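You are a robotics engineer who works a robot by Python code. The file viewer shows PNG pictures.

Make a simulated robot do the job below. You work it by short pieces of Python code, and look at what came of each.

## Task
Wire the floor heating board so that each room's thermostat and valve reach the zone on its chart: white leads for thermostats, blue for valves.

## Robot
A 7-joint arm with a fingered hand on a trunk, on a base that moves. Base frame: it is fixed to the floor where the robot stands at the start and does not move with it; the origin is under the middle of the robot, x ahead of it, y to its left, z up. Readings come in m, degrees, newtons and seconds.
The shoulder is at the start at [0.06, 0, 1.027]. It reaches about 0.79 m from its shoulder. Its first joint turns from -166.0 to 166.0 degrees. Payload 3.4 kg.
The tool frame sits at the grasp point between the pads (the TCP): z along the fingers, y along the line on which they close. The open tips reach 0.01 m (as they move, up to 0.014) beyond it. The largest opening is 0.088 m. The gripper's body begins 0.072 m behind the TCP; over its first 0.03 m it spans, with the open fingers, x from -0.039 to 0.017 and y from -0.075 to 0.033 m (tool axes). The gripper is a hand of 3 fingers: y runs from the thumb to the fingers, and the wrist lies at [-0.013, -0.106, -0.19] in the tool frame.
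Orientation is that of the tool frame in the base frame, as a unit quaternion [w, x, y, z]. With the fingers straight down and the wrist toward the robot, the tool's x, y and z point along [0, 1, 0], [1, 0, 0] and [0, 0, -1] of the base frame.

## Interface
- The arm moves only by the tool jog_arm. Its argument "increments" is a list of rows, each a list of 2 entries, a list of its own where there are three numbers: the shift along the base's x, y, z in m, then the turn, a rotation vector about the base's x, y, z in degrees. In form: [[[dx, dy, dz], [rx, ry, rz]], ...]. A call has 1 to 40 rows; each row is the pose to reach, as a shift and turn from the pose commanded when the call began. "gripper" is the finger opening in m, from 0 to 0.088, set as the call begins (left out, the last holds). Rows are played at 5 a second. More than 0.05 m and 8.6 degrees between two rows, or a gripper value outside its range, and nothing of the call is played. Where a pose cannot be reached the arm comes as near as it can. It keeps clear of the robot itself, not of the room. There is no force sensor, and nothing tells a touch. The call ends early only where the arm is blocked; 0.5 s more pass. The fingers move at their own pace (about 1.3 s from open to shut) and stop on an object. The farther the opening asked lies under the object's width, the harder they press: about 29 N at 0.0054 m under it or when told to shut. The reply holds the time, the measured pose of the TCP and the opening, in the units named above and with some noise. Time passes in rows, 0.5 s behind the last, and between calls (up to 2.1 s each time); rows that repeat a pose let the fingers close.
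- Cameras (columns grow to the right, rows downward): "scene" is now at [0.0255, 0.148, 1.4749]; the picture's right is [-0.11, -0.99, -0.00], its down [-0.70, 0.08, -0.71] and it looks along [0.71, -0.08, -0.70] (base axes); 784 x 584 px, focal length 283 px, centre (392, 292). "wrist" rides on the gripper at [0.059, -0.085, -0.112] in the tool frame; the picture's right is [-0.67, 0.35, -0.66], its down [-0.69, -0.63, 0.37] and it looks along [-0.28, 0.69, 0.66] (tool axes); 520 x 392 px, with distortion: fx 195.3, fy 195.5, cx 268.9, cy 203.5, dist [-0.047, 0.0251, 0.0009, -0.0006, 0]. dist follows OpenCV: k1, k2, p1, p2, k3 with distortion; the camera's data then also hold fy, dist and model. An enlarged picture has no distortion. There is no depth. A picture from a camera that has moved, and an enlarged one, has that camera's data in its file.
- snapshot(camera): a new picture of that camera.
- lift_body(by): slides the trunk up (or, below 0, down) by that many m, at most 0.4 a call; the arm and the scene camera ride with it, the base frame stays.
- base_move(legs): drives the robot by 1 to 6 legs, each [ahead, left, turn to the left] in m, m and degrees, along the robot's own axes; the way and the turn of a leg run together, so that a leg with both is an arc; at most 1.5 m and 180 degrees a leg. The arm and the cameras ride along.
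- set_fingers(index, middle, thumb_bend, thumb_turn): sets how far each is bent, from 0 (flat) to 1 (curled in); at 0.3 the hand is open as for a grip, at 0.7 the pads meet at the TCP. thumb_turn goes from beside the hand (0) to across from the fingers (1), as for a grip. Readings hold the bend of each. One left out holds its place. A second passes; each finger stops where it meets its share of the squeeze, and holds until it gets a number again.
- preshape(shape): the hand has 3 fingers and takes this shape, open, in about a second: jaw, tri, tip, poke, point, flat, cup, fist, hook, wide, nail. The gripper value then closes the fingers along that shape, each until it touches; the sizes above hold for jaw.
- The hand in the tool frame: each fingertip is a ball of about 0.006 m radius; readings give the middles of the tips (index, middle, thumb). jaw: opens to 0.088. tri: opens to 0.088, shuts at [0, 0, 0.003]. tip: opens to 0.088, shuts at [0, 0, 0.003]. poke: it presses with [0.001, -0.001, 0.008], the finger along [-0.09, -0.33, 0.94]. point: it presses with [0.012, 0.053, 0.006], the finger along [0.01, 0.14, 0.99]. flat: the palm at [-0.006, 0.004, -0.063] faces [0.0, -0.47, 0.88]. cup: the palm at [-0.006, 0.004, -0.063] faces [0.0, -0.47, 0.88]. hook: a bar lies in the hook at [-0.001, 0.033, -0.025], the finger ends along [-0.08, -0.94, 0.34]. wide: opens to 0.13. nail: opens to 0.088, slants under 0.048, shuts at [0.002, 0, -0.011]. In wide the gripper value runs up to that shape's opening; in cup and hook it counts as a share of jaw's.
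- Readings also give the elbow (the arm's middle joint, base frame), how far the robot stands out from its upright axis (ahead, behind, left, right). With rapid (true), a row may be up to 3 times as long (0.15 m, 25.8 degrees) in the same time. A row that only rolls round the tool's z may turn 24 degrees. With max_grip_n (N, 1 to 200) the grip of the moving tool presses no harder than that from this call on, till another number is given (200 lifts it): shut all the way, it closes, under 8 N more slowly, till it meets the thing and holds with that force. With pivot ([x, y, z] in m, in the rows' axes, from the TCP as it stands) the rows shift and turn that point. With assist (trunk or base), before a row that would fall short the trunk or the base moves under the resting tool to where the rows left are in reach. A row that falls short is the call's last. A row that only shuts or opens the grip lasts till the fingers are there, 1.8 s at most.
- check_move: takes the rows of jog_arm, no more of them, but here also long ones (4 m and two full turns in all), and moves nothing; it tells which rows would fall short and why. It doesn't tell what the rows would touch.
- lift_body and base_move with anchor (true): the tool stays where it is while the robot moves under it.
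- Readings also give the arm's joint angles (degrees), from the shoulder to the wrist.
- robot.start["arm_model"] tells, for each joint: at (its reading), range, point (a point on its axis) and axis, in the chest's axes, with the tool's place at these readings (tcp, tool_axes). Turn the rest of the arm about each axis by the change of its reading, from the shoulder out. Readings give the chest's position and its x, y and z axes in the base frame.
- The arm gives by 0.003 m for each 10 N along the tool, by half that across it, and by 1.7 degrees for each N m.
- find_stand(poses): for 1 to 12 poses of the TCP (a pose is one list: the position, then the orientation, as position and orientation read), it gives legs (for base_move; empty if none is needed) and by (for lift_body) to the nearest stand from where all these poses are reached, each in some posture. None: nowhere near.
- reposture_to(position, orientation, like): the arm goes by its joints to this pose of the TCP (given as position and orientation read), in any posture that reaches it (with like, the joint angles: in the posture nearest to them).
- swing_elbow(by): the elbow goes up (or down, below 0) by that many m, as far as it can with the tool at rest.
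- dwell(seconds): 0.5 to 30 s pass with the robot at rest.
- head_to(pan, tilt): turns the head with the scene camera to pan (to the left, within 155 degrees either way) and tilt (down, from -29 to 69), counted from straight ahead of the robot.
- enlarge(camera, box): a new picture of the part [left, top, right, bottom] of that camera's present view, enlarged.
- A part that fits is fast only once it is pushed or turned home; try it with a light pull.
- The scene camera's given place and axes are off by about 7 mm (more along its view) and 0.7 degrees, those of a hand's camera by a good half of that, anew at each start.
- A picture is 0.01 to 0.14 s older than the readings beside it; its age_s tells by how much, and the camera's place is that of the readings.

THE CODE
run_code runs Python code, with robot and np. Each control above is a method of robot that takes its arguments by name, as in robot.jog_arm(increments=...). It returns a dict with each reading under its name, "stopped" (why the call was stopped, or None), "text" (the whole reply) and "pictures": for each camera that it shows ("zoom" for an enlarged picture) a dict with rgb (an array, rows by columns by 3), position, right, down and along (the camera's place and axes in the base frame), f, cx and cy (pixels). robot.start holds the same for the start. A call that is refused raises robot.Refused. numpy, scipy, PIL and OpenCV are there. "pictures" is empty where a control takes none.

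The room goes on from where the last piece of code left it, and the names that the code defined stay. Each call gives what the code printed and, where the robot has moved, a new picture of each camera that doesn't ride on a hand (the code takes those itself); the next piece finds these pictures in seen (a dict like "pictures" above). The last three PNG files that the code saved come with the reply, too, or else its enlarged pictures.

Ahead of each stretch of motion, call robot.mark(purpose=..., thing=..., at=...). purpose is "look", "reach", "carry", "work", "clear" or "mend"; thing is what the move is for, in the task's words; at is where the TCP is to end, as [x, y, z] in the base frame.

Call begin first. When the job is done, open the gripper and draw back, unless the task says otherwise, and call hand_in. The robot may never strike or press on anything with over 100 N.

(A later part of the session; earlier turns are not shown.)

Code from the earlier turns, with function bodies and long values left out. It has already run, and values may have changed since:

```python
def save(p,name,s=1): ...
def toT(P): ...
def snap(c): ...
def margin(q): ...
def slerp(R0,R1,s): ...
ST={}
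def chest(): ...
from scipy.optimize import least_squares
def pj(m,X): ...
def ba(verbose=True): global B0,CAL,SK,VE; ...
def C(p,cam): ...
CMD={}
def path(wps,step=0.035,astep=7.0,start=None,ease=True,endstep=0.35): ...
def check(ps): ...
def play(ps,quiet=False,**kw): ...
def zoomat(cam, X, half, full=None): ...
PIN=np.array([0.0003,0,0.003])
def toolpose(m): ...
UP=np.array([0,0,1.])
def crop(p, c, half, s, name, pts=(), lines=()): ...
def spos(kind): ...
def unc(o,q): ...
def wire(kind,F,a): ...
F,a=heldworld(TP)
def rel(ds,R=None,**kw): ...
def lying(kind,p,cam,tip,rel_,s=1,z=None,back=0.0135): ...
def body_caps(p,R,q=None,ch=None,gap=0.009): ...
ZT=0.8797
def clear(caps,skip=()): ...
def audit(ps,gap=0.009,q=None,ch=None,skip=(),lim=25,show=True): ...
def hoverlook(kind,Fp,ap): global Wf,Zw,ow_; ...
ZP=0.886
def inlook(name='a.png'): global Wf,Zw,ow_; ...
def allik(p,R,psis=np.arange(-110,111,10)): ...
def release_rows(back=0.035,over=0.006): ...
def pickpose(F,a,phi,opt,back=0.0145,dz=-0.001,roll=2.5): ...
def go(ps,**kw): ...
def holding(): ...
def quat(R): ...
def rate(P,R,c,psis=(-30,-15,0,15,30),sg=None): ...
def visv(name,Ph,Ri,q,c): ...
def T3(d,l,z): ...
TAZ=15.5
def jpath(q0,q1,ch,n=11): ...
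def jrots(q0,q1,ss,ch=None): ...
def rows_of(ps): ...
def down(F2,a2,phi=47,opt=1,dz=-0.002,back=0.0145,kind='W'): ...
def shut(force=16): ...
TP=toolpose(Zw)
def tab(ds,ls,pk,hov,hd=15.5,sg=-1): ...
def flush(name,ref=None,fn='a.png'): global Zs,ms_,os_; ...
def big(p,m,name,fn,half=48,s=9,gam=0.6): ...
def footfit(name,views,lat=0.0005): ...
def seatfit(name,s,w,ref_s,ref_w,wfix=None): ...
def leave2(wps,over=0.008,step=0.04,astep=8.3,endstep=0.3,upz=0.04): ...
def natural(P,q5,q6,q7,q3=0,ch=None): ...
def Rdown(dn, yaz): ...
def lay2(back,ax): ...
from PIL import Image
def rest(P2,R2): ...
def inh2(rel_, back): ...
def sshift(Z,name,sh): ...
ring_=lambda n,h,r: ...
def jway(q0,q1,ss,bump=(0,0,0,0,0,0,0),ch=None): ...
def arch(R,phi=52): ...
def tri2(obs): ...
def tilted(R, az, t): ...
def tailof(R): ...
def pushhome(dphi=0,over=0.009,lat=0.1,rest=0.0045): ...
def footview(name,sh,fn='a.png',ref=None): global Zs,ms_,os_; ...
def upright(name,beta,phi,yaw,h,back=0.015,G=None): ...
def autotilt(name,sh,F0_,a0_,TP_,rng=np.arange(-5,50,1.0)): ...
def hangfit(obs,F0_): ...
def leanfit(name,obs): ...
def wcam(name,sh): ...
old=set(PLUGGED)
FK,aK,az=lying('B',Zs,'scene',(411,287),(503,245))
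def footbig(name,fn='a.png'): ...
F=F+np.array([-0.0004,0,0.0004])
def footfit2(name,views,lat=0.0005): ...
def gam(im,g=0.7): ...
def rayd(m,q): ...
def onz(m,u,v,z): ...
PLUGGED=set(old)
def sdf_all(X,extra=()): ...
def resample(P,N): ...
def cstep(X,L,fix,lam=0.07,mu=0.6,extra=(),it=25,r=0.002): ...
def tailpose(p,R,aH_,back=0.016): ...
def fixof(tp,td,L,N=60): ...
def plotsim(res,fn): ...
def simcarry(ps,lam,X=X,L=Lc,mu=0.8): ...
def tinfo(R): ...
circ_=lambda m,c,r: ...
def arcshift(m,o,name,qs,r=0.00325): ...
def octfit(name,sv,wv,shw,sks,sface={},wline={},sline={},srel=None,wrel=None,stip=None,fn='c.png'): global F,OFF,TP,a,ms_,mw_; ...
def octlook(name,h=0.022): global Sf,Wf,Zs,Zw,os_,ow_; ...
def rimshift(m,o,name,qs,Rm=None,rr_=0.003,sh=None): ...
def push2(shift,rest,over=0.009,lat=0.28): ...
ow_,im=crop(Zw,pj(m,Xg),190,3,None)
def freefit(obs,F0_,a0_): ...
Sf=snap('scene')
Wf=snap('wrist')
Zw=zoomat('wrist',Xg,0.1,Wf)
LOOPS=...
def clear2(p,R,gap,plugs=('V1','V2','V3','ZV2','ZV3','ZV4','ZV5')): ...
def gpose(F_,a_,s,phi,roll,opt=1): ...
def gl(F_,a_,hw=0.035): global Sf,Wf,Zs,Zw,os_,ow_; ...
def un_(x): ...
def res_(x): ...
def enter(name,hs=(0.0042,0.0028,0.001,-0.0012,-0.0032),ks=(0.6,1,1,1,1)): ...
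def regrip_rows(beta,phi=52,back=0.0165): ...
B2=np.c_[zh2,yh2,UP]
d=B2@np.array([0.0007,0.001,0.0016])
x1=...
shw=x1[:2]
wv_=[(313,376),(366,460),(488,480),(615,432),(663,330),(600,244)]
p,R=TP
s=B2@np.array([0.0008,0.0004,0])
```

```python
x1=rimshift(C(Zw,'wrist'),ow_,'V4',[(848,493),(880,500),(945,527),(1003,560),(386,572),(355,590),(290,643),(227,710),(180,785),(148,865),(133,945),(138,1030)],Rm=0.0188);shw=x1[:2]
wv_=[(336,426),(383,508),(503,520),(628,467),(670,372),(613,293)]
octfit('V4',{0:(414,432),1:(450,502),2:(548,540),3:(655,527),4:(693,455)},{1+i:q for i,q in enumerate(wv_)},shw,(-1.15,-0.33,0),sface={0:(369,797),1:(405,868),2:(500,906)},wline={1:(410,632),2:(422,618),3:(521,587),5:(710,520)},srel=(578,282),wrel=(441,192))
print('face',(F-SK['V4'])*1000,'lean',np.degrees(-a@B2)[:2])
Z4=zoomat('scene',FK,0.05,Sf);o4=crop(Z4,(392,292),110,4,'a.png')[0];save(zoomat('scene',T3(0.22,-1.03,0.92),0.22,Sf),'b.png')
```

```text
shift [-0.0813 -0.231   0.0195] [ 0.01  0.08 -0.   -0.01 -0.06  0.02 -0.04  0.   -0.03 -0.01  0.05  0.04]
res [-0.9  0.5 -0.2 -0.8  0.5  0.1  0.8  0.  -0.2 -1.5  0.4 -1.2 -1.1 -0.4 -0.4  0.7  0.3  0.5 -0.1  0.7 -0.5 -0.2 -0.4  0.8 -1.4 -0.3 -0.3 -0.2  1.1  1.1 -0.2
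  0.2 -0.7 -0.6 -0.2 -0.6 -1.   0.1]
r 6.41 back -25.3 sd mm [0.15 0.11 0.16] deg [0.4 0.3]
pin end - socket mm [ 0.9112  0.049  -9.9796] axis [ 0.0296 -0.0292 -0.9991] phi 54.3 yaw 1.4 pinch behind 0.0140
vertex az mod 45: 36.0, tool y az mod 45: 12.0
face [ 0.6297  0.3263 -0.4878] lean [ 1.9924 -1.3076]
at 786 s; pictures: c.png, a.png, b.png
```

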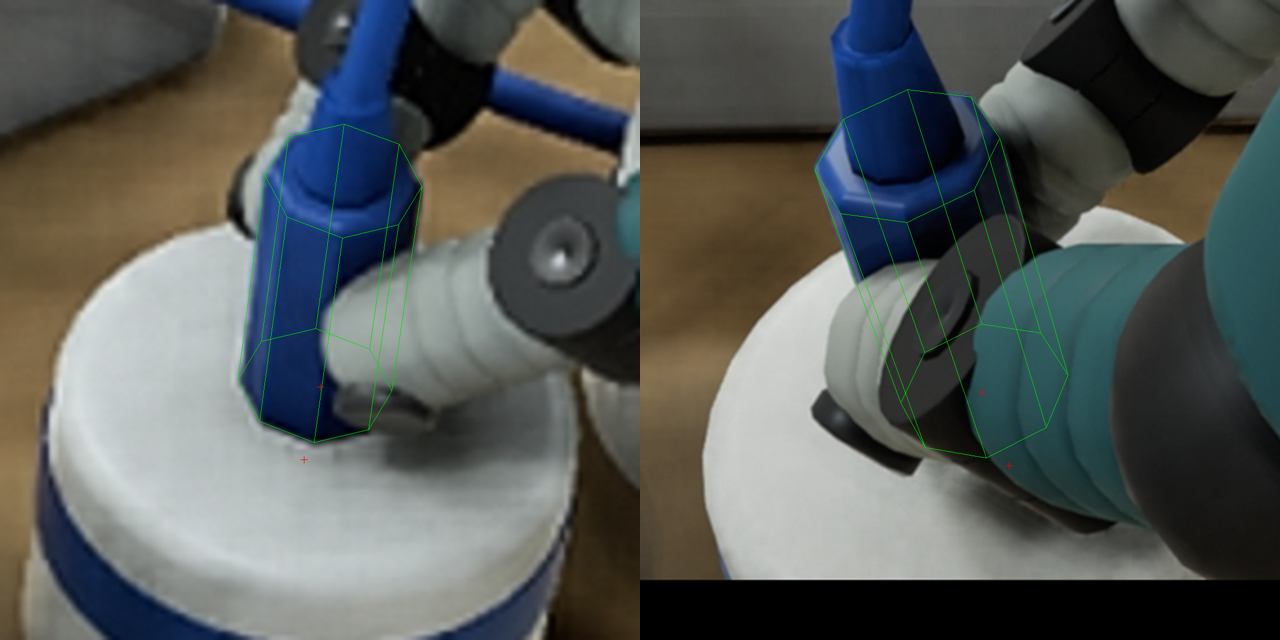

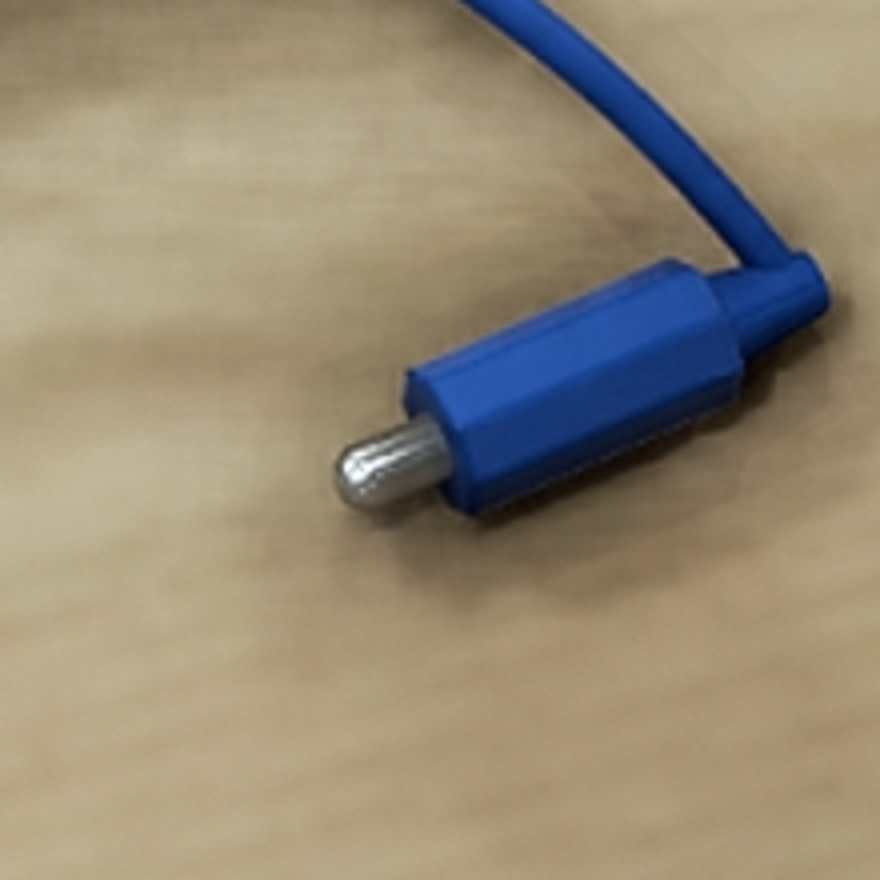

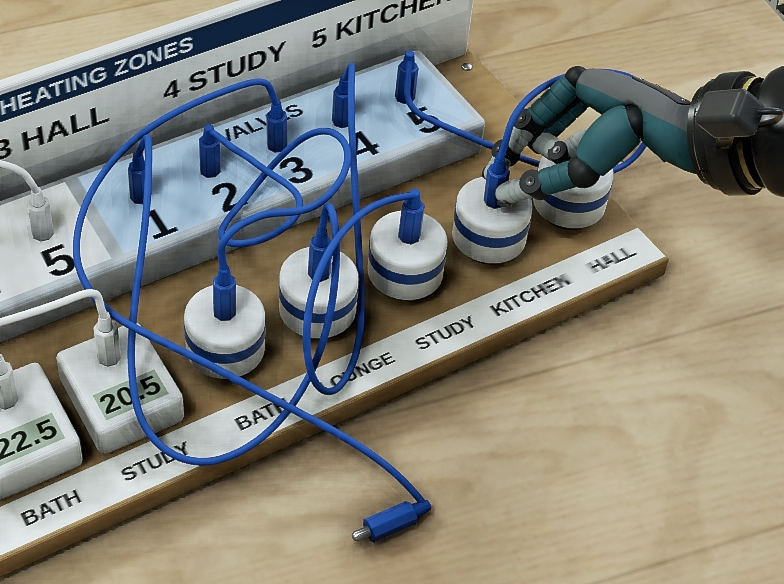

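```python
PLUGGED.add('V4');old.add('V4')
Fp,ap,az=lying('B',Z4,'scene',unc(o4,(368,475)),unc(o4,(810,283)));print('table az',az-TAZ)
ch=chest();q0=np.array(ST['joint angles']);o,Cc=ch
for phi,roll in((56,-3),(58,-3),(60,-2),(62,0)):
    Pp,Rp=pickpose(Fp,ap,phi,1,back=0.0155,dz=0.0005,roll=roll);print(phi,roll,{k:v for k,v in clear2(Pp,Rp,0.02,plugs=('V1','V2','V3','V4')).items() if v[0]<30})
Pp,Rp=pickpose(Fp,ap,59,1,back=0.0155,dz=0.0005,roll=-2.5);Ph=Pp+UP*0.03
for psi,q in allik(Cc.T@(Ph-o),Cc.T@Rp,np.array([-20,-10,0,10,20,30,40,50,60])):
    if q[5]>0 and q[1]>0: print(psi,np.round(q),round(margin(q).min()))
mm,q1=rate(Ph,Rp,ch,psis=(10,),sg=1)
for p,R,q in jpath(q0,q1,ch,11): print(np.round(toT(p),3),round(p[2],3),tinfo(R),'cam',np.round(toT(p+R@np.array([0.062,-0.094,-0.124])),2),round((p+R@np.array([0.062,-0.094,-0.124]))[2],3),{k:v for k,v in clear(body_caps(p,R,q,ch,0.022)).items() if v[0]<25})
```

```text
len 0.0421 (model 0.0425) az 113.6 face [ 0.5786 -0.3751  0.886 ] table [ 0.1004 -0.9725]
table az 98.05925268246158
56 -3 {'table': (-0.4, 'tip'), 'V3': (26.2, 'cam'), 'V4': (16.9, 'cam'), 'plugV4': (20.4, 'cam')}
58 -3 {'table': (-0.4, 'tip'), 'V3': (27.5, 'cam'), 'V4': (20.8, 'cam'), 'plugV4': (21.6, 'cam')}
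60 -2 {'table': (-0.1, 'tip'), 'V3': (27.2, 'cam'), 'V4': (22.8, 'cam'), 'plugV3': (28.2, 'cam'), 'plugV4': (21.7, 'cam')}
62 0 {'table': (0.5, 'tip'), 'V3': (25.1, 'cam'), 'V4': (22.8, 'cam'), 'plugV3': (24.2, 'cam'), 'plugV4': (20.7, 'cam')}
-20 [ -4.  46. -28.  91.  22.  95. 128.] 20
-10 [  6.  43. -15.  91.  15.  93. 134.] 22
0 [ 17.  42.   0.  91.   7.  91. 141.] 24
10 [ 28.  43.  15.  91.  -0.  91. 147.] 24
20 [ 39.  46.  28.  91.  -7.  91. 154.] 18
30 [ 47.  50.  41.  91. -15.  93. 160.] 12
40 [ 54.  56.  51.  91. -22.  95. 167.] 5
50 [ 59.  62.  60.  91. -29.  97. 172.] 0
60 [ 63.  69.  68.  91. -36. 101. 178.] -6
[ 0.256 -1.11 ] 0.954 tail az -142 tilt 8 hand az 87 cam [ 0.16 -1.16] 1.079 {'valves': (9.8, 'tip'), 'plugV4': (1.9, 'tip')}
[ 0.244 -1.06 ] 0.936 tail az -46 tilt 17 hand az 99 cam [ 0.19 -1.13] 1.077 {'board': (21.0, 'mid'), 'valves': (-12.8, 'mid'), 'plugV3': (4.6, 'tip'), 'plugV4': (-0.5, 'mid')}
[ 0.227 -1.021] 0.92 tail az -30 tilt 34 hand az 105 cam [ 0.22 -1.1 ] 1.066 {'board': (-4.2, 'mid'), 'valves': (-33.6, 'palm'), 'table': (13.1, 'mid'), 'plugV3': (4.9, 'mid'), 'plugV4': (-5.1, 'palm'), 'plugV2': (21.0, 'tip')}
[ 0.209 -0.992] 0.907 tail az -25 tilt 51 hand az 107 cam [ 0.24 -1.08] 1.048 {'board': (-20.9, 'mid'), 'valves': (-30.8, 'palm'), 'table': (-5.8, 'mid'), 'plugV3': (1.7, 'palm'), 'plugV4': (7.4, 'flange'), 'plugV2': (19.3, 'finger')}
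[ 0.19  -0.973] 0.896 tail az -25 tilt 66 hand az 106 cam [ 0.26 -1.06] 1.025 {'board': (-21.8, 'mid'), 'valves': (-18.8, 'palm'), 'table': (-17.4, 'mid'), 'plugV3': (11.4, 'flange'), 'plugV4': (12.7, 'wrist'), 'plugV2': (21.0, 'finger')}
[ 0.173 -0.963] 0.888 tail az -29 tilt 79 hand az 103 cam [ 0.26 -1.05] 1.001 {'board': (-22.6, 'palm'), 'valves': (1.8, 'flange'), 'table': (-25.9, 'finger'), 'plugV3': (13.3, 'cam'), 'plugV4': (18.9, 'wrist')}
[ 0.156 -0.96 ] 0.883 tail az -36 tilt 89 hand az 99 cam [ 0.27 -1.04] 0.98 {'board': (-2.4, 'tip'), 'valves': (8.9, 'flange'), 'table': (-26.3, 'finger'), 'plugV3': (0.1, 'cam')}
[ 0.141 -0.963] 0.883 tail az -45 tilt 93 hand az 96 cam [ 0.26 -1.05] 0.966 {'board': (4.6, 'finger'), 'valves': (10.1, 'cam'), 'table': (-18.8, 'finger'), 'plugV3': (-9.8, 'cam')}
[ 0.127 -0.97 ] 0.889 tail az -56 tilt 92 hand az 93 cam [ 0.25 -1.06] 0.964 {'board': (15.6, 'finger'), 'valves': (7.9, 'cam'), 'table': (-7.1, 'tip'), 'plugV3': (-11.9, 'cam'), 'plugV4': (20.1, 'cam')}
[ 0.115 -0.98 ] 0.901 tail az -67 tilt 87 hand az 92 cam [ 0.23 -1.08] 0.974 {'valves': (18.5, 'cam'), 'table': (8.5, 'tip'), 'plugV3': (7.1, 'cam'), 'plugV4': (13.2, 'cam')}
[ 0.102 -0.989] 0.919 tail az -76 tilt 78 hand az 94 cam [ 0.21 -1.09] 0.998 {}
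at 786 s; pictures: none, as the robot has not moved
```

```python
rows,last=release_rows(back=0.03,over=0.0065);R0=rows[0][1]
Rm=jrots(q0,q1,(0.12,0.4,0.7))
ps2=path([(last[0]+T3(-0.008,0,0)-T3(0,0,0),R0),(T3(0.205,-1.135,0.995),Rm[0]),(T3(0.155,-1.07,0.995),Rm[1]),(T3(0.12,-1.01,0.968),Rm[2]),(Ph,Rp)],start=rows[-1],astep=7.5)
ps=rows+ps2;Q=audit(ps,gap=0.022,skip=('V4',));print(np.round(Q[::3]))
print([min((v[0],k) for k,v in clear2(p_,R_,0.022,plugs=('V1','V2','V3','V4')).items()) for p_,R_ in ps])
print(check(ps))
```

```text
rows 32 end q [ 19.  42.   2.  91.   7.  91. 142.] err 0.0000 margin 24 max dq 7 min|q6| 50 {'valves': (6.7, 'tip', 0)}
[[ 84.  86.  77.  78. -22.  50. -16.]
 [ 83.  82.  74.  75. -15.  52. -19.]
 [ 82.  74.  68.  70.  -8.  65. -10.]
 [ 78.  66.  59.  71.  -5.  73.   6.]
 [ 73.  58.  52.  75.  -4.  79.  25.]
 [ 67.  53.  45.  78.  -2.  85.  43.]
 [ 61.  46.  40.  86.  -2.  85.  63.]
 [ 53.  43.  34.  89.  -2.  88.  83.]
 [ 45.  40.  27.  91.  -1.  89. 103.]
 [ 35.  39.  18.  93.   1.  89. 124.]
 [ 22.  41.   6.  92.   5.  90. 140.]]
[(4.2, 'plugV4'), (4.2, 'plugV4'), (4.4, 'plugV4'), (8.1, 'plugV4'), (12.8, 'plugV4'), (16.8, 'plugV4'), (23.7, 'plugV4'), (30.1, 'plugV4'), (35.2, 'plugV4'), (37.5, 'plugV4'), (39.9, 'plugV4'), (40.9, 'plugV4'), (44.3, 'plugV4'), (49.8, 'plugV4'), (55.0, 'plugV4'), (61.6, 'plugV4'), (69.2, 'V4'), (71.8, 'board'), (73.9, 'board'), (73.9, 'table'), (71.4, 'table'), (69.2, 'table'), (62.4, 'plugV4'), (55.2, 'plugV4'), (50.3, 'plugV4'), (45.7, 'plugV4'), (41.4, 'plugV4'), (37.6, 'plugV4'), (34.3, 'plugV4'), (31.8, 'plugV4'), (30.3, 'plugV4'), (29.5, 'plugV4')]
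every row is in reach
fingertips at the last pose, as now bent (base frame): [[0.579, -0.392, 0.915], [0.594, -0.408, 0.965], [0.595, -0.386, 0.918]]
at 786 s; pictures: scene
```

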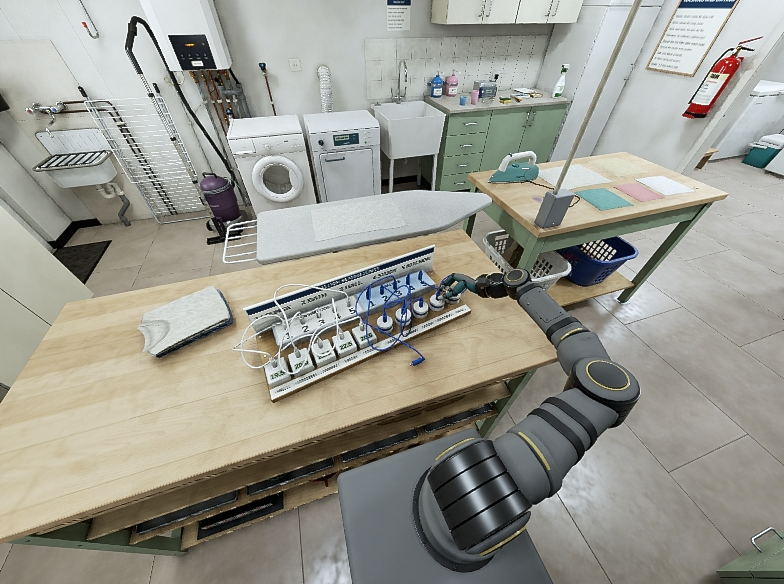

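```python
robot.mark(purpose='clear',thing='blue lead plug in the KITCHEN valve socket',at=[float(v) for v in ps[7][0]])
play(ps[:8],gripper=0.02);REST=ps[8:]
m=C(Z4,'scene')
for q in((790,268),(745,235),(690,180),(600,85),(490,0)):
    for z in (0.886,0.892):
        X=onz(m,*unc(o4,q),z);print(z,'behind face %.1f, toward board %.1f'%((Fp-X)@ap*1000,(X-Fp)@np.cross(ap,UP)*1000),end=' | ')
    print()
Sf=snap('scene');save(zoomat('scene',T3(0.25,-1.13,0.95),0.16,Sf),'a.png');Image.fromarray(snap('wrist')['rgb']).resize((1040,784),Image.BICUBIC).save('b.png')
```

```text
t 788.2 rows 8 stop None pos [ 0.7282 -0.5022  0.9956] err mm [2.5 1.3 0.8] deg 0.4 gap 0.0212 q [81.7, 77.1, 75.2, 67.1, -18.1, 72.1, 1.7]
0.886 behind face 35.0, toward board 2.0 | 0.892 behind face 32.7, toward board -1.0 | 
0.886 behind face 33.2, toward board 6.4 | 0.892 behind face 30.9, toward board 3.3 | 
0.886 behind face 31.7, toward board 13.0 | 0.892 behind face 29.4, toward board 9.9 | 
0.886 behind face 29.4, toward board 24.5 | 0.892 behind face 27.1, toward board 21.3 | 
0.886 behind face 25.0, toward board 36.0 | 0.892 behind face 22.8, toward board 32.7 |
at 788 s; pictures: scene, a.png, b.png
```

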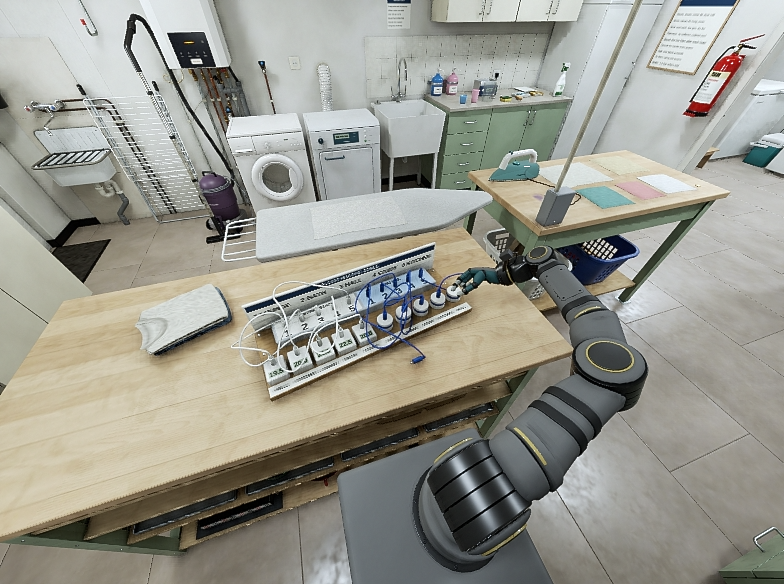

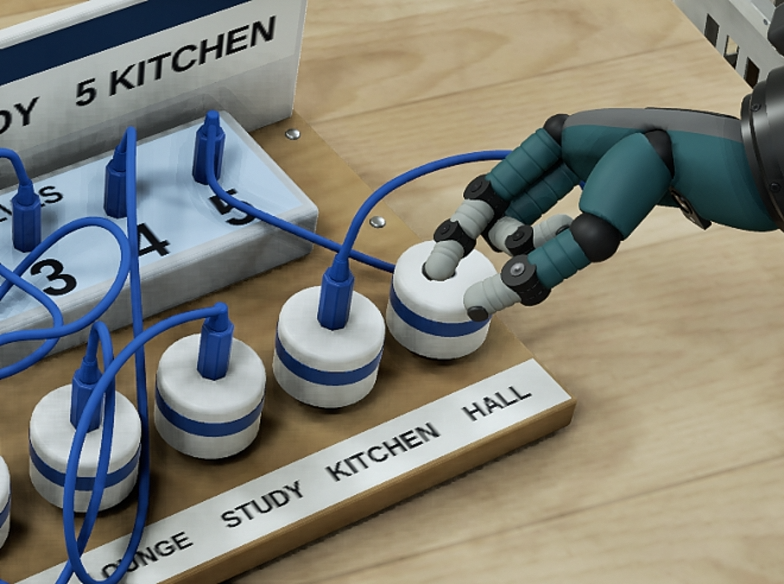

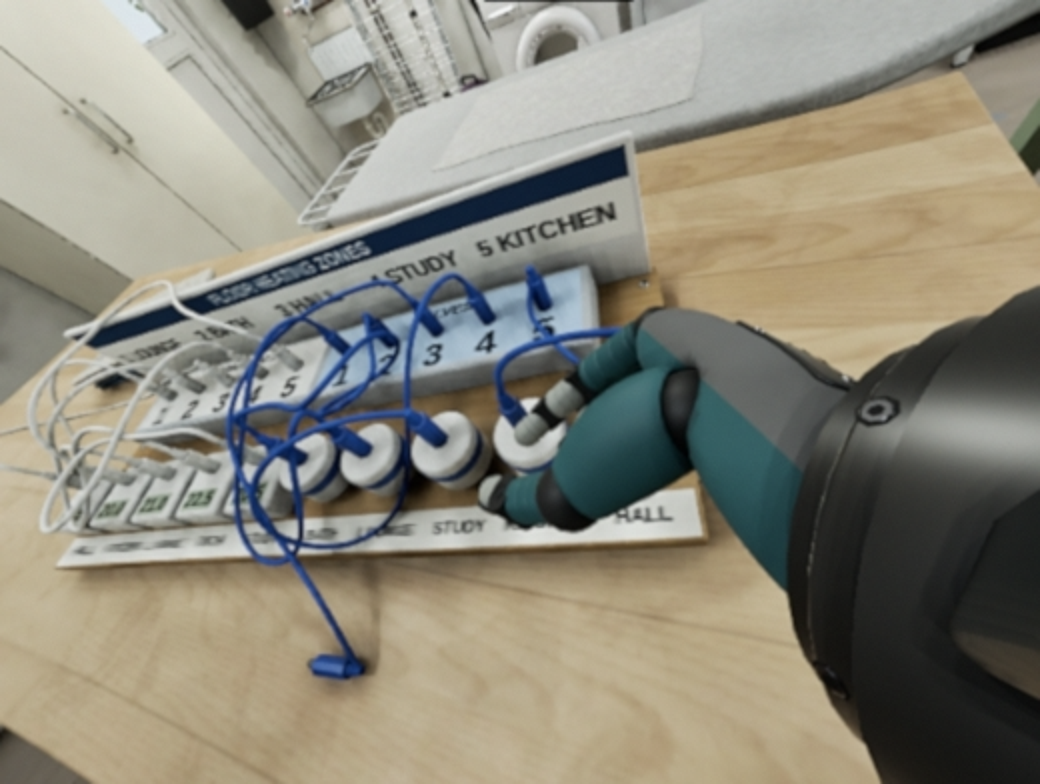

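```python
print(chest()[0],ch[0]);ch=chest()
ps=path([(T3(0.155,-1.07,0.995),Rm[1]),(T3(0.12,-1.01,0.968),Rm[2]),(Ph-UP*0.008,Rp)],astep=7.5);Q=audit(ps,gap=0.02)
robot.mark(purpose='reach',thing='free plug of the blue HALL lead',at=[float(v) for v in Pp])
go(ps,gripper=0.02)
hoverlook('B',Fp,ap);Sf=snap('scene');Zs=zoomat('scene',Fp-0.015*ap+UP*0.01,0.05,Sf);m=C(Zs,'scene');p,R=toolpose(Zw);ft=np.array(ST['fingertips']);print(ft)
os_=crop(Zs,(392,292),110,4,'b.png',lines=[[pj(m,x) for x in L] for L in wire('B',Fp,ap)],pts=[pj(m,p+R@v) for v in(ft[0],ft[2])])[0]
```

```text
[ 0.2014 -0.4359  1.0977] [ 0.2016 -0.4351  1.1092]
rows 25 end q [ 20.  42.   4.  91.   5.  91. 143.] err 0.0000 margin 24 max dq 7 min|q6| 72 {'table': (21.7, 'tip', 24)}
t 793.8 rows 25 stop None pos [ 0.5864 -0.3905  0.9115] err mm [1.2 0.1 0.3] deg 0.4 gap 0.0213 q [40.5, 46.4, 31.1, 90.4, -8.6, 92.1, 155.1]
[[-0.0001  0.0158  0.0031]
 [-0.0074 -0.0039 -0.0403]
 [-0.0003 -0.0166  0.0016]]
at 794 s; pictures: scene, a.png, b.png
```

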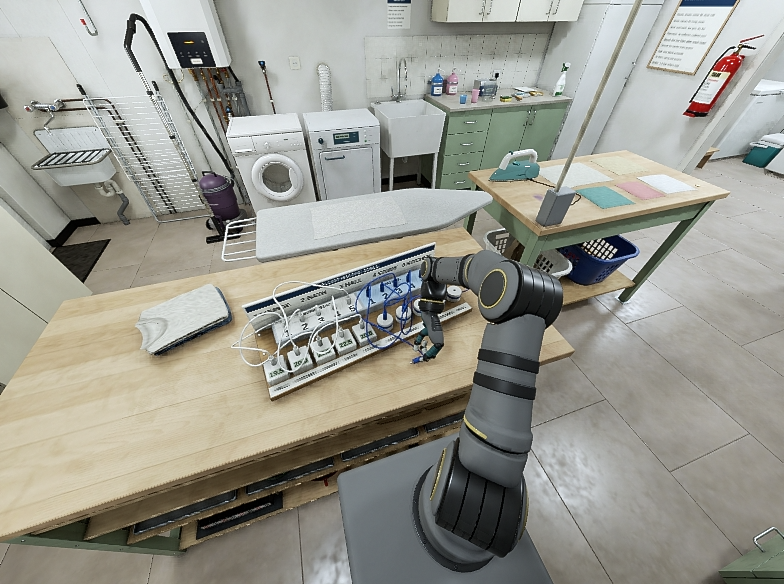

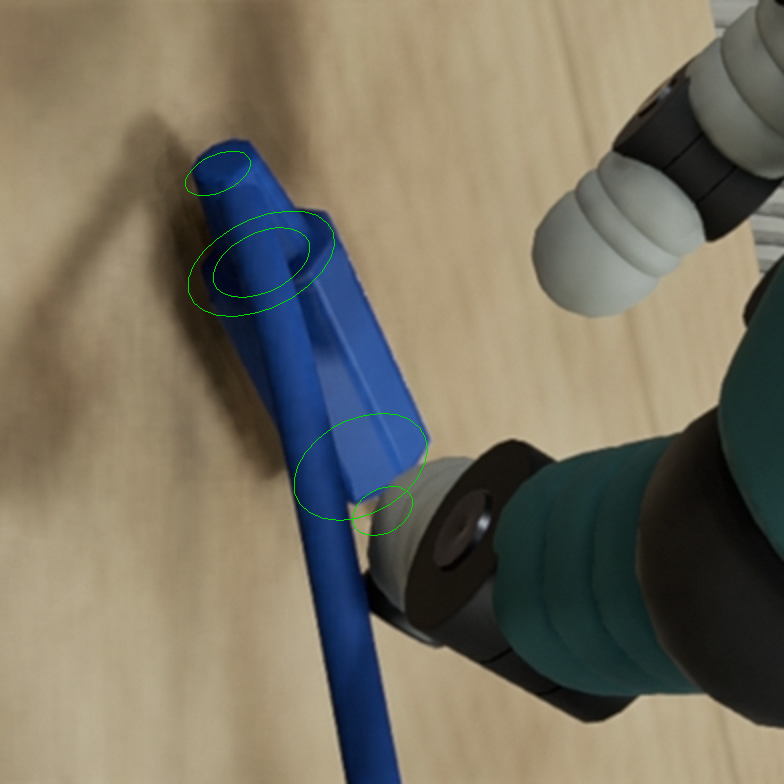

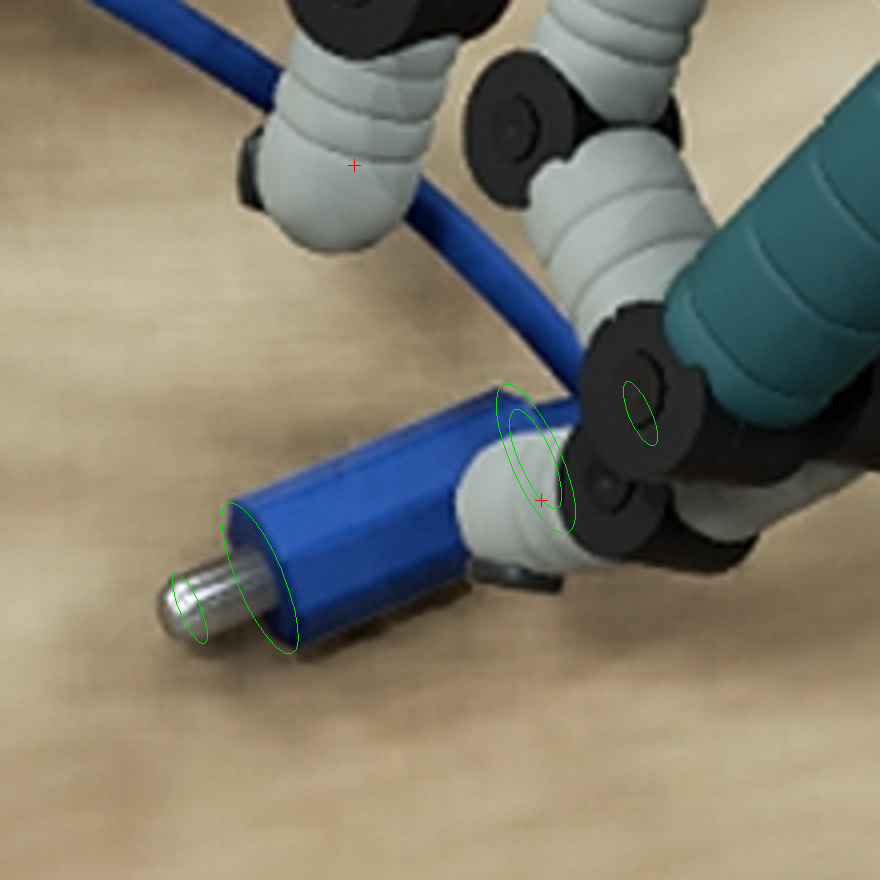

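```python
ms=C(Zs,'scene');m1=C(Zw,'wrist');S=spos('B')
def res_(x):
    F_=np.r_[x[:2],ZP];a_=np.array([np.cos(x[2]),np.sin(x[2]),0]);dl=x[3:6];out=[dl/0.003]
    def pt(m,X,q,sd): out.append((pj(m,X)-q)*((X-m['position'])@m['along'])/m['f']/sd)
    pt(ms,F_+S['tip']*a_,unc(os_,(194,604)),0.0002);pt(ms,F_,unc(os_,(264,574)),0.0003);pt(ms,Fp*0+F_-0.036*a_,pj(ms,Fp-0.036*ap)+np.array([3,-3])/4,0.0003)
    pt(ms,p+dl+R@ft[2],unc(os_,(338,173)),0.0007);pt(ms,p+dl+R@ft[0],unc(os_,(530,503)),0.0007)
    pt(m1,F_-0.036*a_-dl,unc(ow_,(224,162)),0.0002);pt(m1,F_-0.026*a_-dl,unc(ow_,(268,256)),0.0004);pt(m1,F_-dl,unc(ow_,(365,452)),0.0004)
    return np.concatenate(out)
f=least_squares(res_,np.r_[Fp[:2],np.arctan2(ap[1],ap[0]),0,0,0],x_scale=[1e-3,1e-3,.03,1e-3,1e-3,1e-3]);dl=f.x[3:6]
F2=np.r_[f.x[:2],ZP];a2=np.array([np.cos(f.x[2]),np.sin(f.x[2]),0]);print(np.round(f.fun,1),'hand offset',dl*1000,np.round(np.sqrt(np.diag(np.linalg.inv(f.jac.T@f.jac)))[3:]*1000,2),(F2-Fp)*1000)
Pp,Rp=pickpose(F2,a2,59,1,back=0.0155,dz=0.0005,roll=-2.5);print('move',(Pp-(p+dl))*1000,'reading z',p[2],ST['position'],CMD['p'])
for k in(0,2): print('tip centre over table at pick',(Pp+Rp@ft[k])[2]-ZT)
```

```text
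[ 0.1  0.3 -0.3 -0.1  0.3 -0.1  0.1  0.  -0.4  0.6 -0.3  0.   0.2 -0.1 -0.1 -0.2 -1.   0.4  0.9] hand offset [ 0.2123  0.8023 -0.9216] [0.37 0.25 0.34] [ 0.3525 -0.3436  0.    ]
move [ -1.0211  -0.7111 -21.7741] reading z 0.9119190943437652 [0.5864, -0.3905, 0.9115] [ 0.5852 -0.3906  0.9112]
tip centre over table at pick 0.0062309976820055235
tip centre over table at pick 0.009031702608246372
at 794 s; pictures: none, as the robot has not moved
```

```python
Pp,Rp=pickpose(F2,a2,59,1,back=0.0155,dz=0.0003,roll=0);Pc=CMD['p']+Pp-(p+dl)
go(path([(Pc+UP*0.01,Rp),(Pc,Rp)],step=0.012,endstep=0.25))
rel([(0,0,0)]*3,gripper=0.0,max_grip_n=13);ok=holding()
robot.mark(purpose='carry',thing='blue HALL lead plug to the HALL valve',at=[float(v) for v in SK['V5']+UP*0.03])
if ok: rel([(0,0,0.003),(0,0,0.01),(0,0,0.02)]);print(holding())
inlook('a.png');Sf=snap('scene');Zs=zoomat('scene',CMD['p'],0.05,Sf);os_=crop(Zs,(392,292),110,4,'b.png')[0];save(zoomat('scene',T3(0.22,-1.0,0.94),0.2,Sf),'c.png')
```

```text
t 795.0 rows 4 stop None pos [ 0.5865 -0.3904  0.8905] err mm [2.2 0.8 1.2] deg 0.4 gap 0.0213 q [39.3, 51.2, 30.8, 88.1, -10.7, 91.9, 157.0]
t 796.5 rows 3 stop None pos [ 0.5862 -0.3906  0.891 ] err mm [1.9 0.6 1.7] deg 0.4 gap 0.0063 q [39.4, 51.2, 30.8, 88.2, -10.7, 92.0, 157.0]
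tips apart 0.0202 [0.0006 0.0088 0.0042] [-0.0002 -0.0114  0.0015]
t 797.6 rows 3 stop None pos [ 0.5846 -0.3904  0.9105] err mm [0.3 0.8 1.2] deg 0.4 gap 0.0048 q [39.7, 48.3, 31.2, 88.7, -9.5, 94.0, 156.8]
tips apart 0.0203 [0.0007 0.0077 0.0036] [ 0.0001 -0.0126  0.0035]
True
at 798 s; pictures: scene, a.png, b.png, c.png
```

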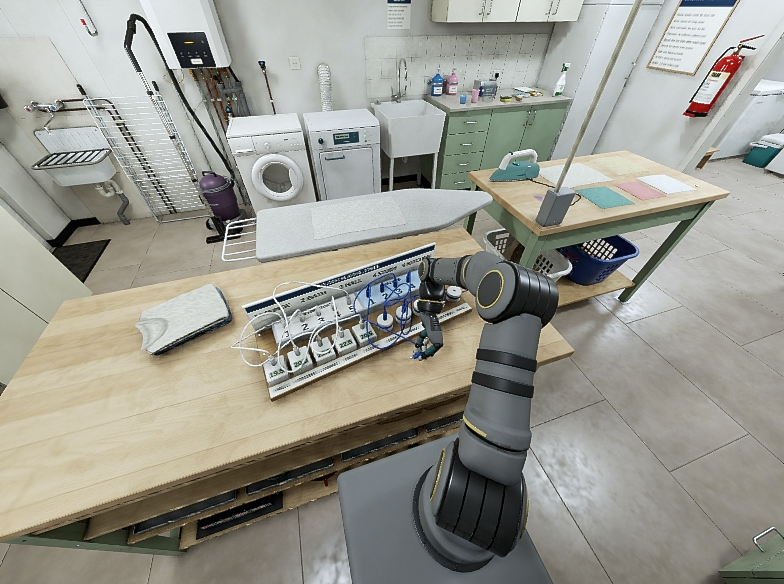

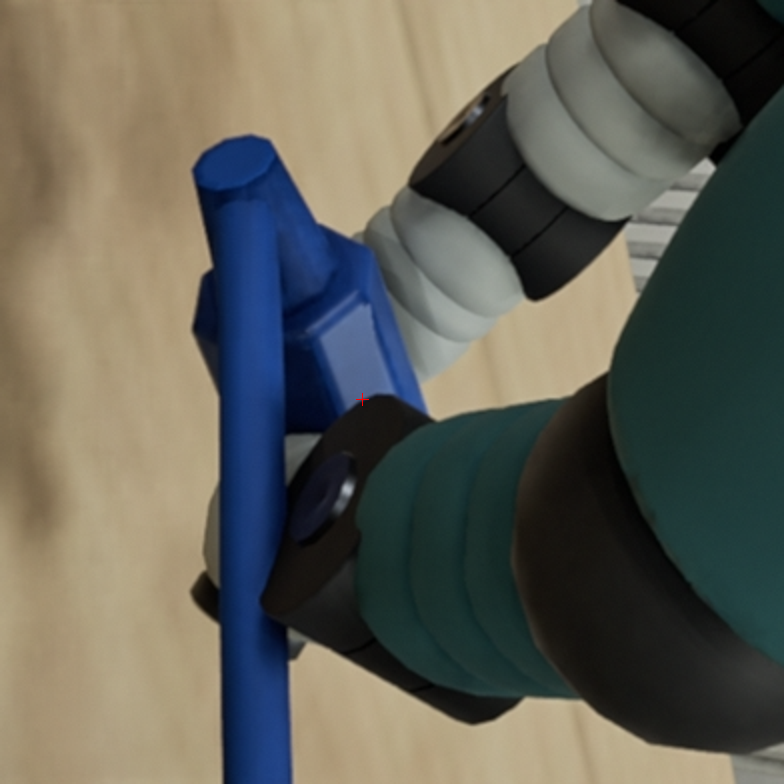

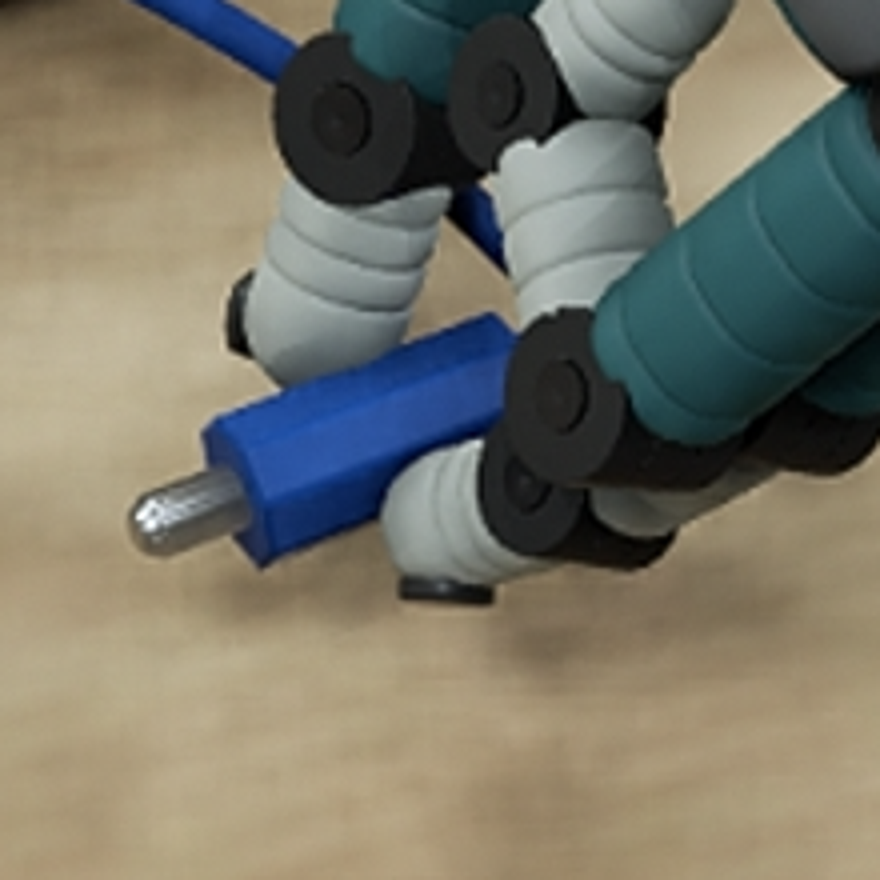

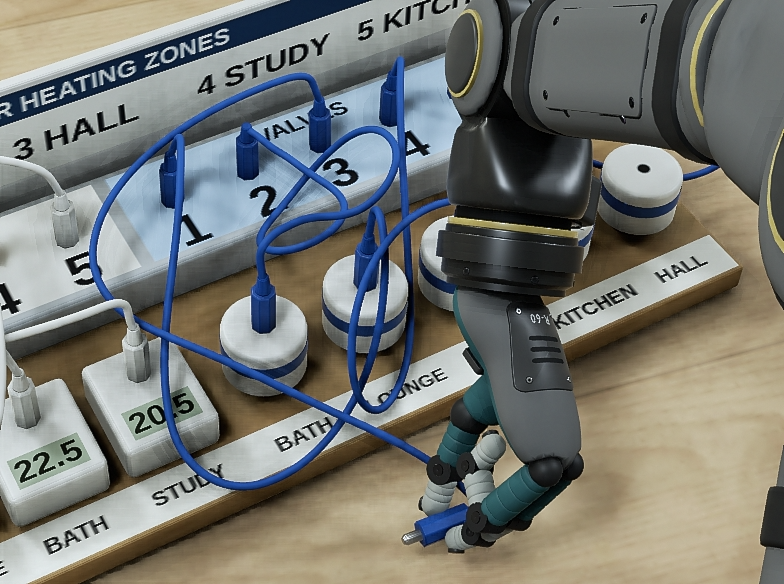

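```python
x=inh2((234,163),(285,295))
p,R=toolpose(Zw);m1=C(Zw,'wrist');m1['position']=m1['position']+dl;ms=C(Zs,'scene')
Fh,ah=freefit([(ms,os_,'tip',(163,523),.0002),(ms,os_,'face',(240,492),.0003),(m1,ow_,'rel',(234,163),.0002),(m1,ow_,'back',(285,295),.0003)],F2+UP*0.02,a2)
G=p+dl+R@PIN;at=R.T@ah;s_=(Fh-G)@ah;print('phi %.1f yaw %.1f'%(np.degrees(np.arctan2(-at[0],at[2])),np.degrees(np.arcsin(at[1]))),'behind',s_,'axis - pinch',R.T@(Fh-s_*ah-G))
save(zoomat('scene',SK['T5']+UP*0.04,0.05,Sf),'a.png');save(zoomat('scene',SK['ZV1']+UP*0.04,0.07,Sf),'b.png');Image.fromarray(Wf['rgb']).resize((1040,784),Image.BICUBIC).save('c.png')
```

```text
phi 67.7 yaw -11.5 pinch behind face 0.0153 off -0.0004 y -0.0001 [-0.4 -0.2 -0.1  0.   0.1 -0.1]
face [ 0.1031 -0.9731] 0.9049176345157257 table az 96.9 incl 0.5 sd [0.63 0.19 0.87] [0.5 2. ] res [ 0.5 -0.4 -1.1  0.4  0.3  1.2 -0.4 -2.2]
phi 59.8 yaw -1.0 behind 0.012938910578856896 axis - pinch [ 0.0003 -0.0027  0.0004]
at 798 s; pictures: a.png, b.png, c.png
```

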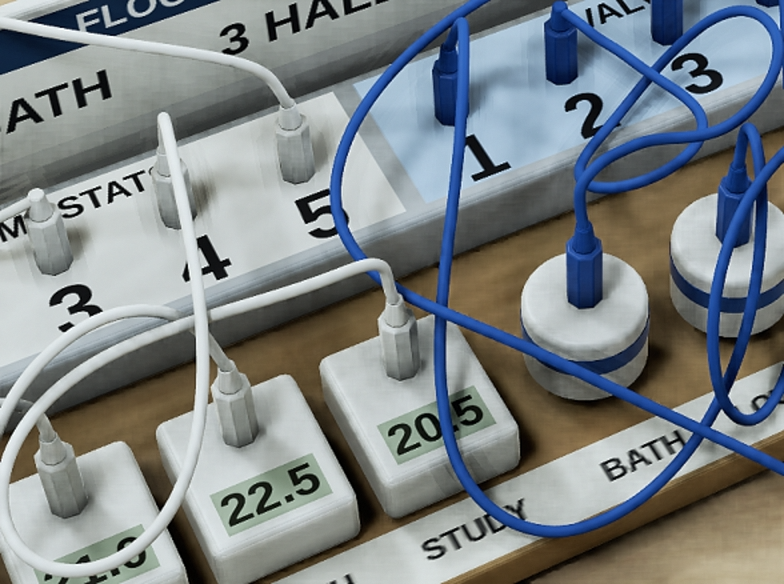

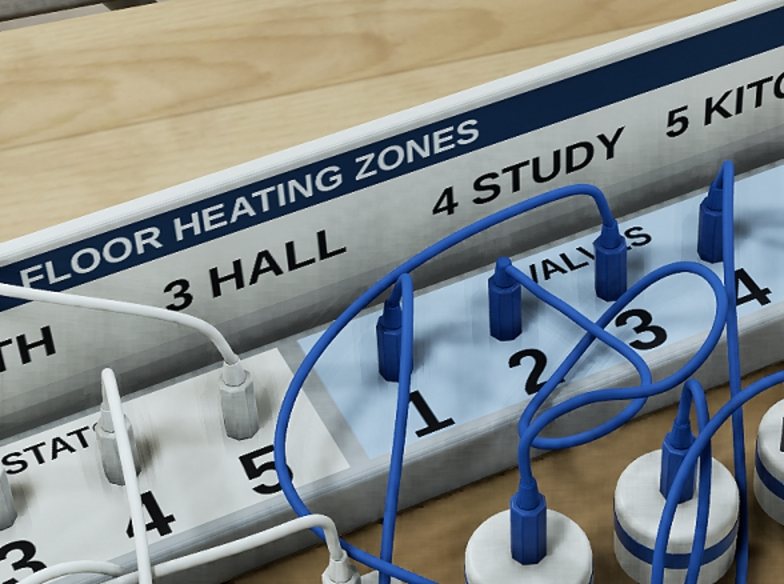

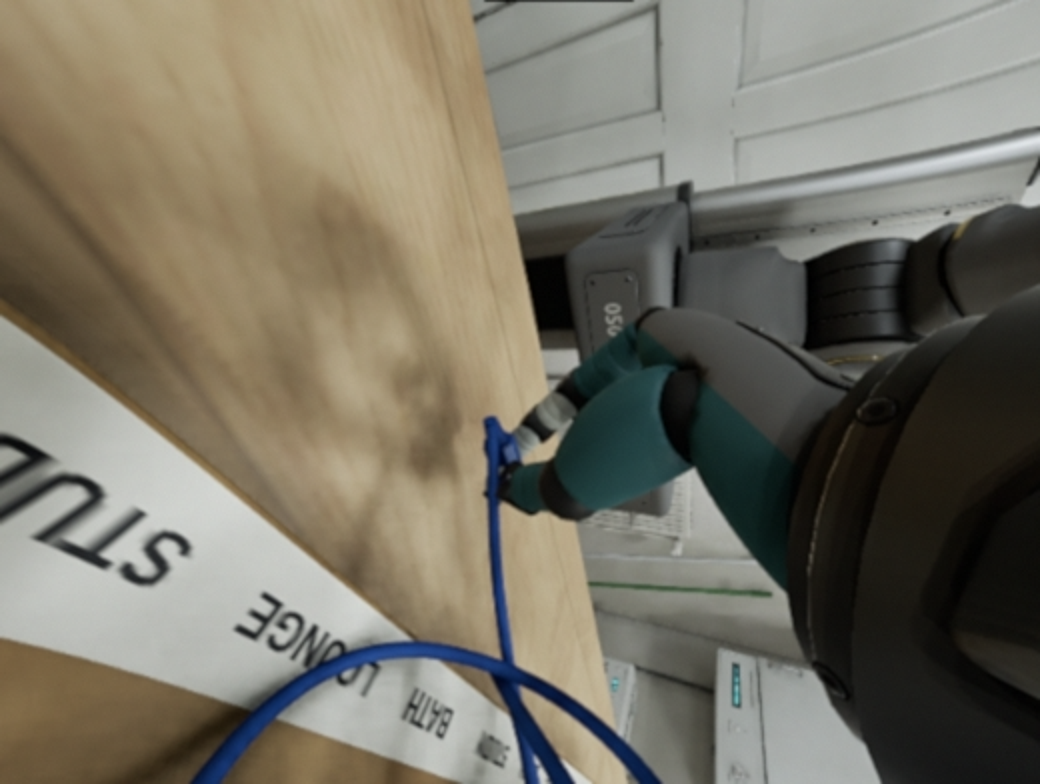

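```python
ch=chest();q0=np.array(ST['joint angles']);aH=np.array([-np.sin(np.radians(60)),0,np.cos(np.radians(60))])
Ph,Ri=upright('V5',45,60,-1,0.011,0.014);o,Cc=ch
for psi,q in allik(Cc.T@(Ph-o),Cc.T@Ri,np.array([20,40,55,70])):
    if q[5]>0 and q[1]>0: print(psi,np.round(q),round(margin(q).min()),round(visv('V5',Ph,Ri,q,ch)))
W1,W2,W3,W4=T3(0.11,-0.99,1.02),T3(0.155,-1.02,1.19),T3(0.215,-1.105,1.18),T3(0.25,-1.14,1.05)
R1=natural(W1,-8,90,130,32)[0];R2=natural(W2,-5,85,75,40)[0];R3=natural(W3,0,60,25,52)[0];R4=slerp(R3,Ri,0.8)
for R_ in(R1,R2,R3,R4,Ri): print(tinfo(R_))
ps=path([(W1,R1),(W2,R2),(W3,R3),(W4,R4),(Ph,Ri)],astep=7.5);Q=audit(ps);print(np.round(Q[::3]))
A0=SK['ZV3']+UP*0.036
print(np.round([np.linalg.norm(tailpose(p_,R_,aH,0.017)[0]-A0) for p_,R_ in ps],2))
# cable model, ball end in the hand
tp,_=tailpose(CMD['p'],CMD['R'],aH,0.017)
P=[A0,A0+UP*0.012,T3(0.343,-0.985,0.99),T3(0.335,-0.94,0.995),T3(0.31,-0.9,0.99),T3(0.27,-0.875,0.97),T3(0.225,-0.885,0.96),T3(0.19,-0.92,0.945),T3(0.15,-0.965,0.925),tp]
X5,L5=resample(P,60);print('len',L5)
PLG=['V1','V2','V3','V4','ZV1','ZV2','ZV4','ZV5']
OB=LOOPS[:5]+[(T3(0.325,-0.912,0.965),T3(0.31,-0.91,0.985),.002),(T3(0.31,-0.91,0.985),T3(0.21,-0.9,0.945),.002),(T3(0.22,-0.933,0.97),T3(0.24,-0.945,0.995),.002),(T3(0.24,-0.945,0.995),T3(0.30,-1.015,0.985),.002),(T3(0.232,-0.99,0.97),T3(0.22,-0.99,0.995),.002),(T3(0.22,-0.99,0.995),T3(0.17,-0.96,0.92),.002),(T3(0.243,-1.049,0.97),T3(0.22,-1.01,0.975),.002),(T3(0.2535,-1.107,0.97),T3(0.28,-1.15,1.0),.002),(T3(0.28,-1.15,1.0),T3(0.31,-1.22,0.97),.002)]
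def sim5(ps,lam,L=0.41):
    Y=X5.copy();prev=(CMD['p'],CMD['R']);out=[];fx=lambda p_,R_:{0:A0,1:A0+UP*L/60,60:tailpose(p_,R_,aH,0.017)[0]}
    for k in range(3): Y=cstep(Y,L,fx(*prev),lam,extra=OB)
    for p_,R_ in ps:
        for s in(0.2,0.4,0.6,0.8,1):
            pp,RR=prev[0]+(p_-prev[0])*s,slerp(prev[1],R_,s);t_,td=tailpose(pp,RR,aH,0.014);Y=cstep(Y,L,fx(pp,RR),lam,it=12,extra=OB+[(t_-td*0.018,t_-td*0.034,0.006)])
        prev=(p_,R_);out.append((Y.copy(),0,0))
    return out
plotsim([sim5(ps,lam) for lam in(0.045,0.06,0.08)],'a.png')
```

```text
20 [ 69.  47.  28.  95.  80.  41. -63.] 52 6
40 [ 84.  57.  50.  95.  58.  28. -55.] 52 6
55 [ 92.  67.  62.  95.  31.  21. -37.] 51 6
70 [97. 78. 73. 95. -8. 19. -8.] 40 6
tail az -60 tilt 84 hand az 84
tail az -18 tilt 59 hand az 80
tail az 31 tilt 40 hand az 80
tail az 37 tilt 8 hand az 57
tail az 146 tilt 1 hand az 55
rows 26 end q [ 69.  47.  27.  95.  80.  41. -63.] err 0.0000 margin 18 max dq 16 min|q6| 39 {}
[[ 36.  43.  26.  91.  -7.  93. 151.]
 [ 31.  24.  20.  98.  -5.  90. 132.]
 [ 31.  10.  20.  96.  -6.  91. 112.]
 [ 32.   4.  19.  87.  -7.  92.  91.]
 [ 35.   2.  18.  86.  -3.  81.  68.]
 [ 40.   5.  15.  85.   3.  68.  41.]
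 [ 47.  10.  15.  86.  20.  56.  11.]
 [ 61.  21.  22. 101.  61.  39. -31.]
 [ 68.  43.  27.  97.  79.  40. -61.]]
[0.24 0.24 0.23 0.23 0.23 0.23 0.24 0.25 0.27 0.28 0.29 0.29 0.29 0.28 0.28 0.28 0.27 0.27 0.27 0.25 0.22 0.2  0.19 0.18 0.18 0.18]
len 0.40935053853867515
at 798 s; pictures: a.png
```

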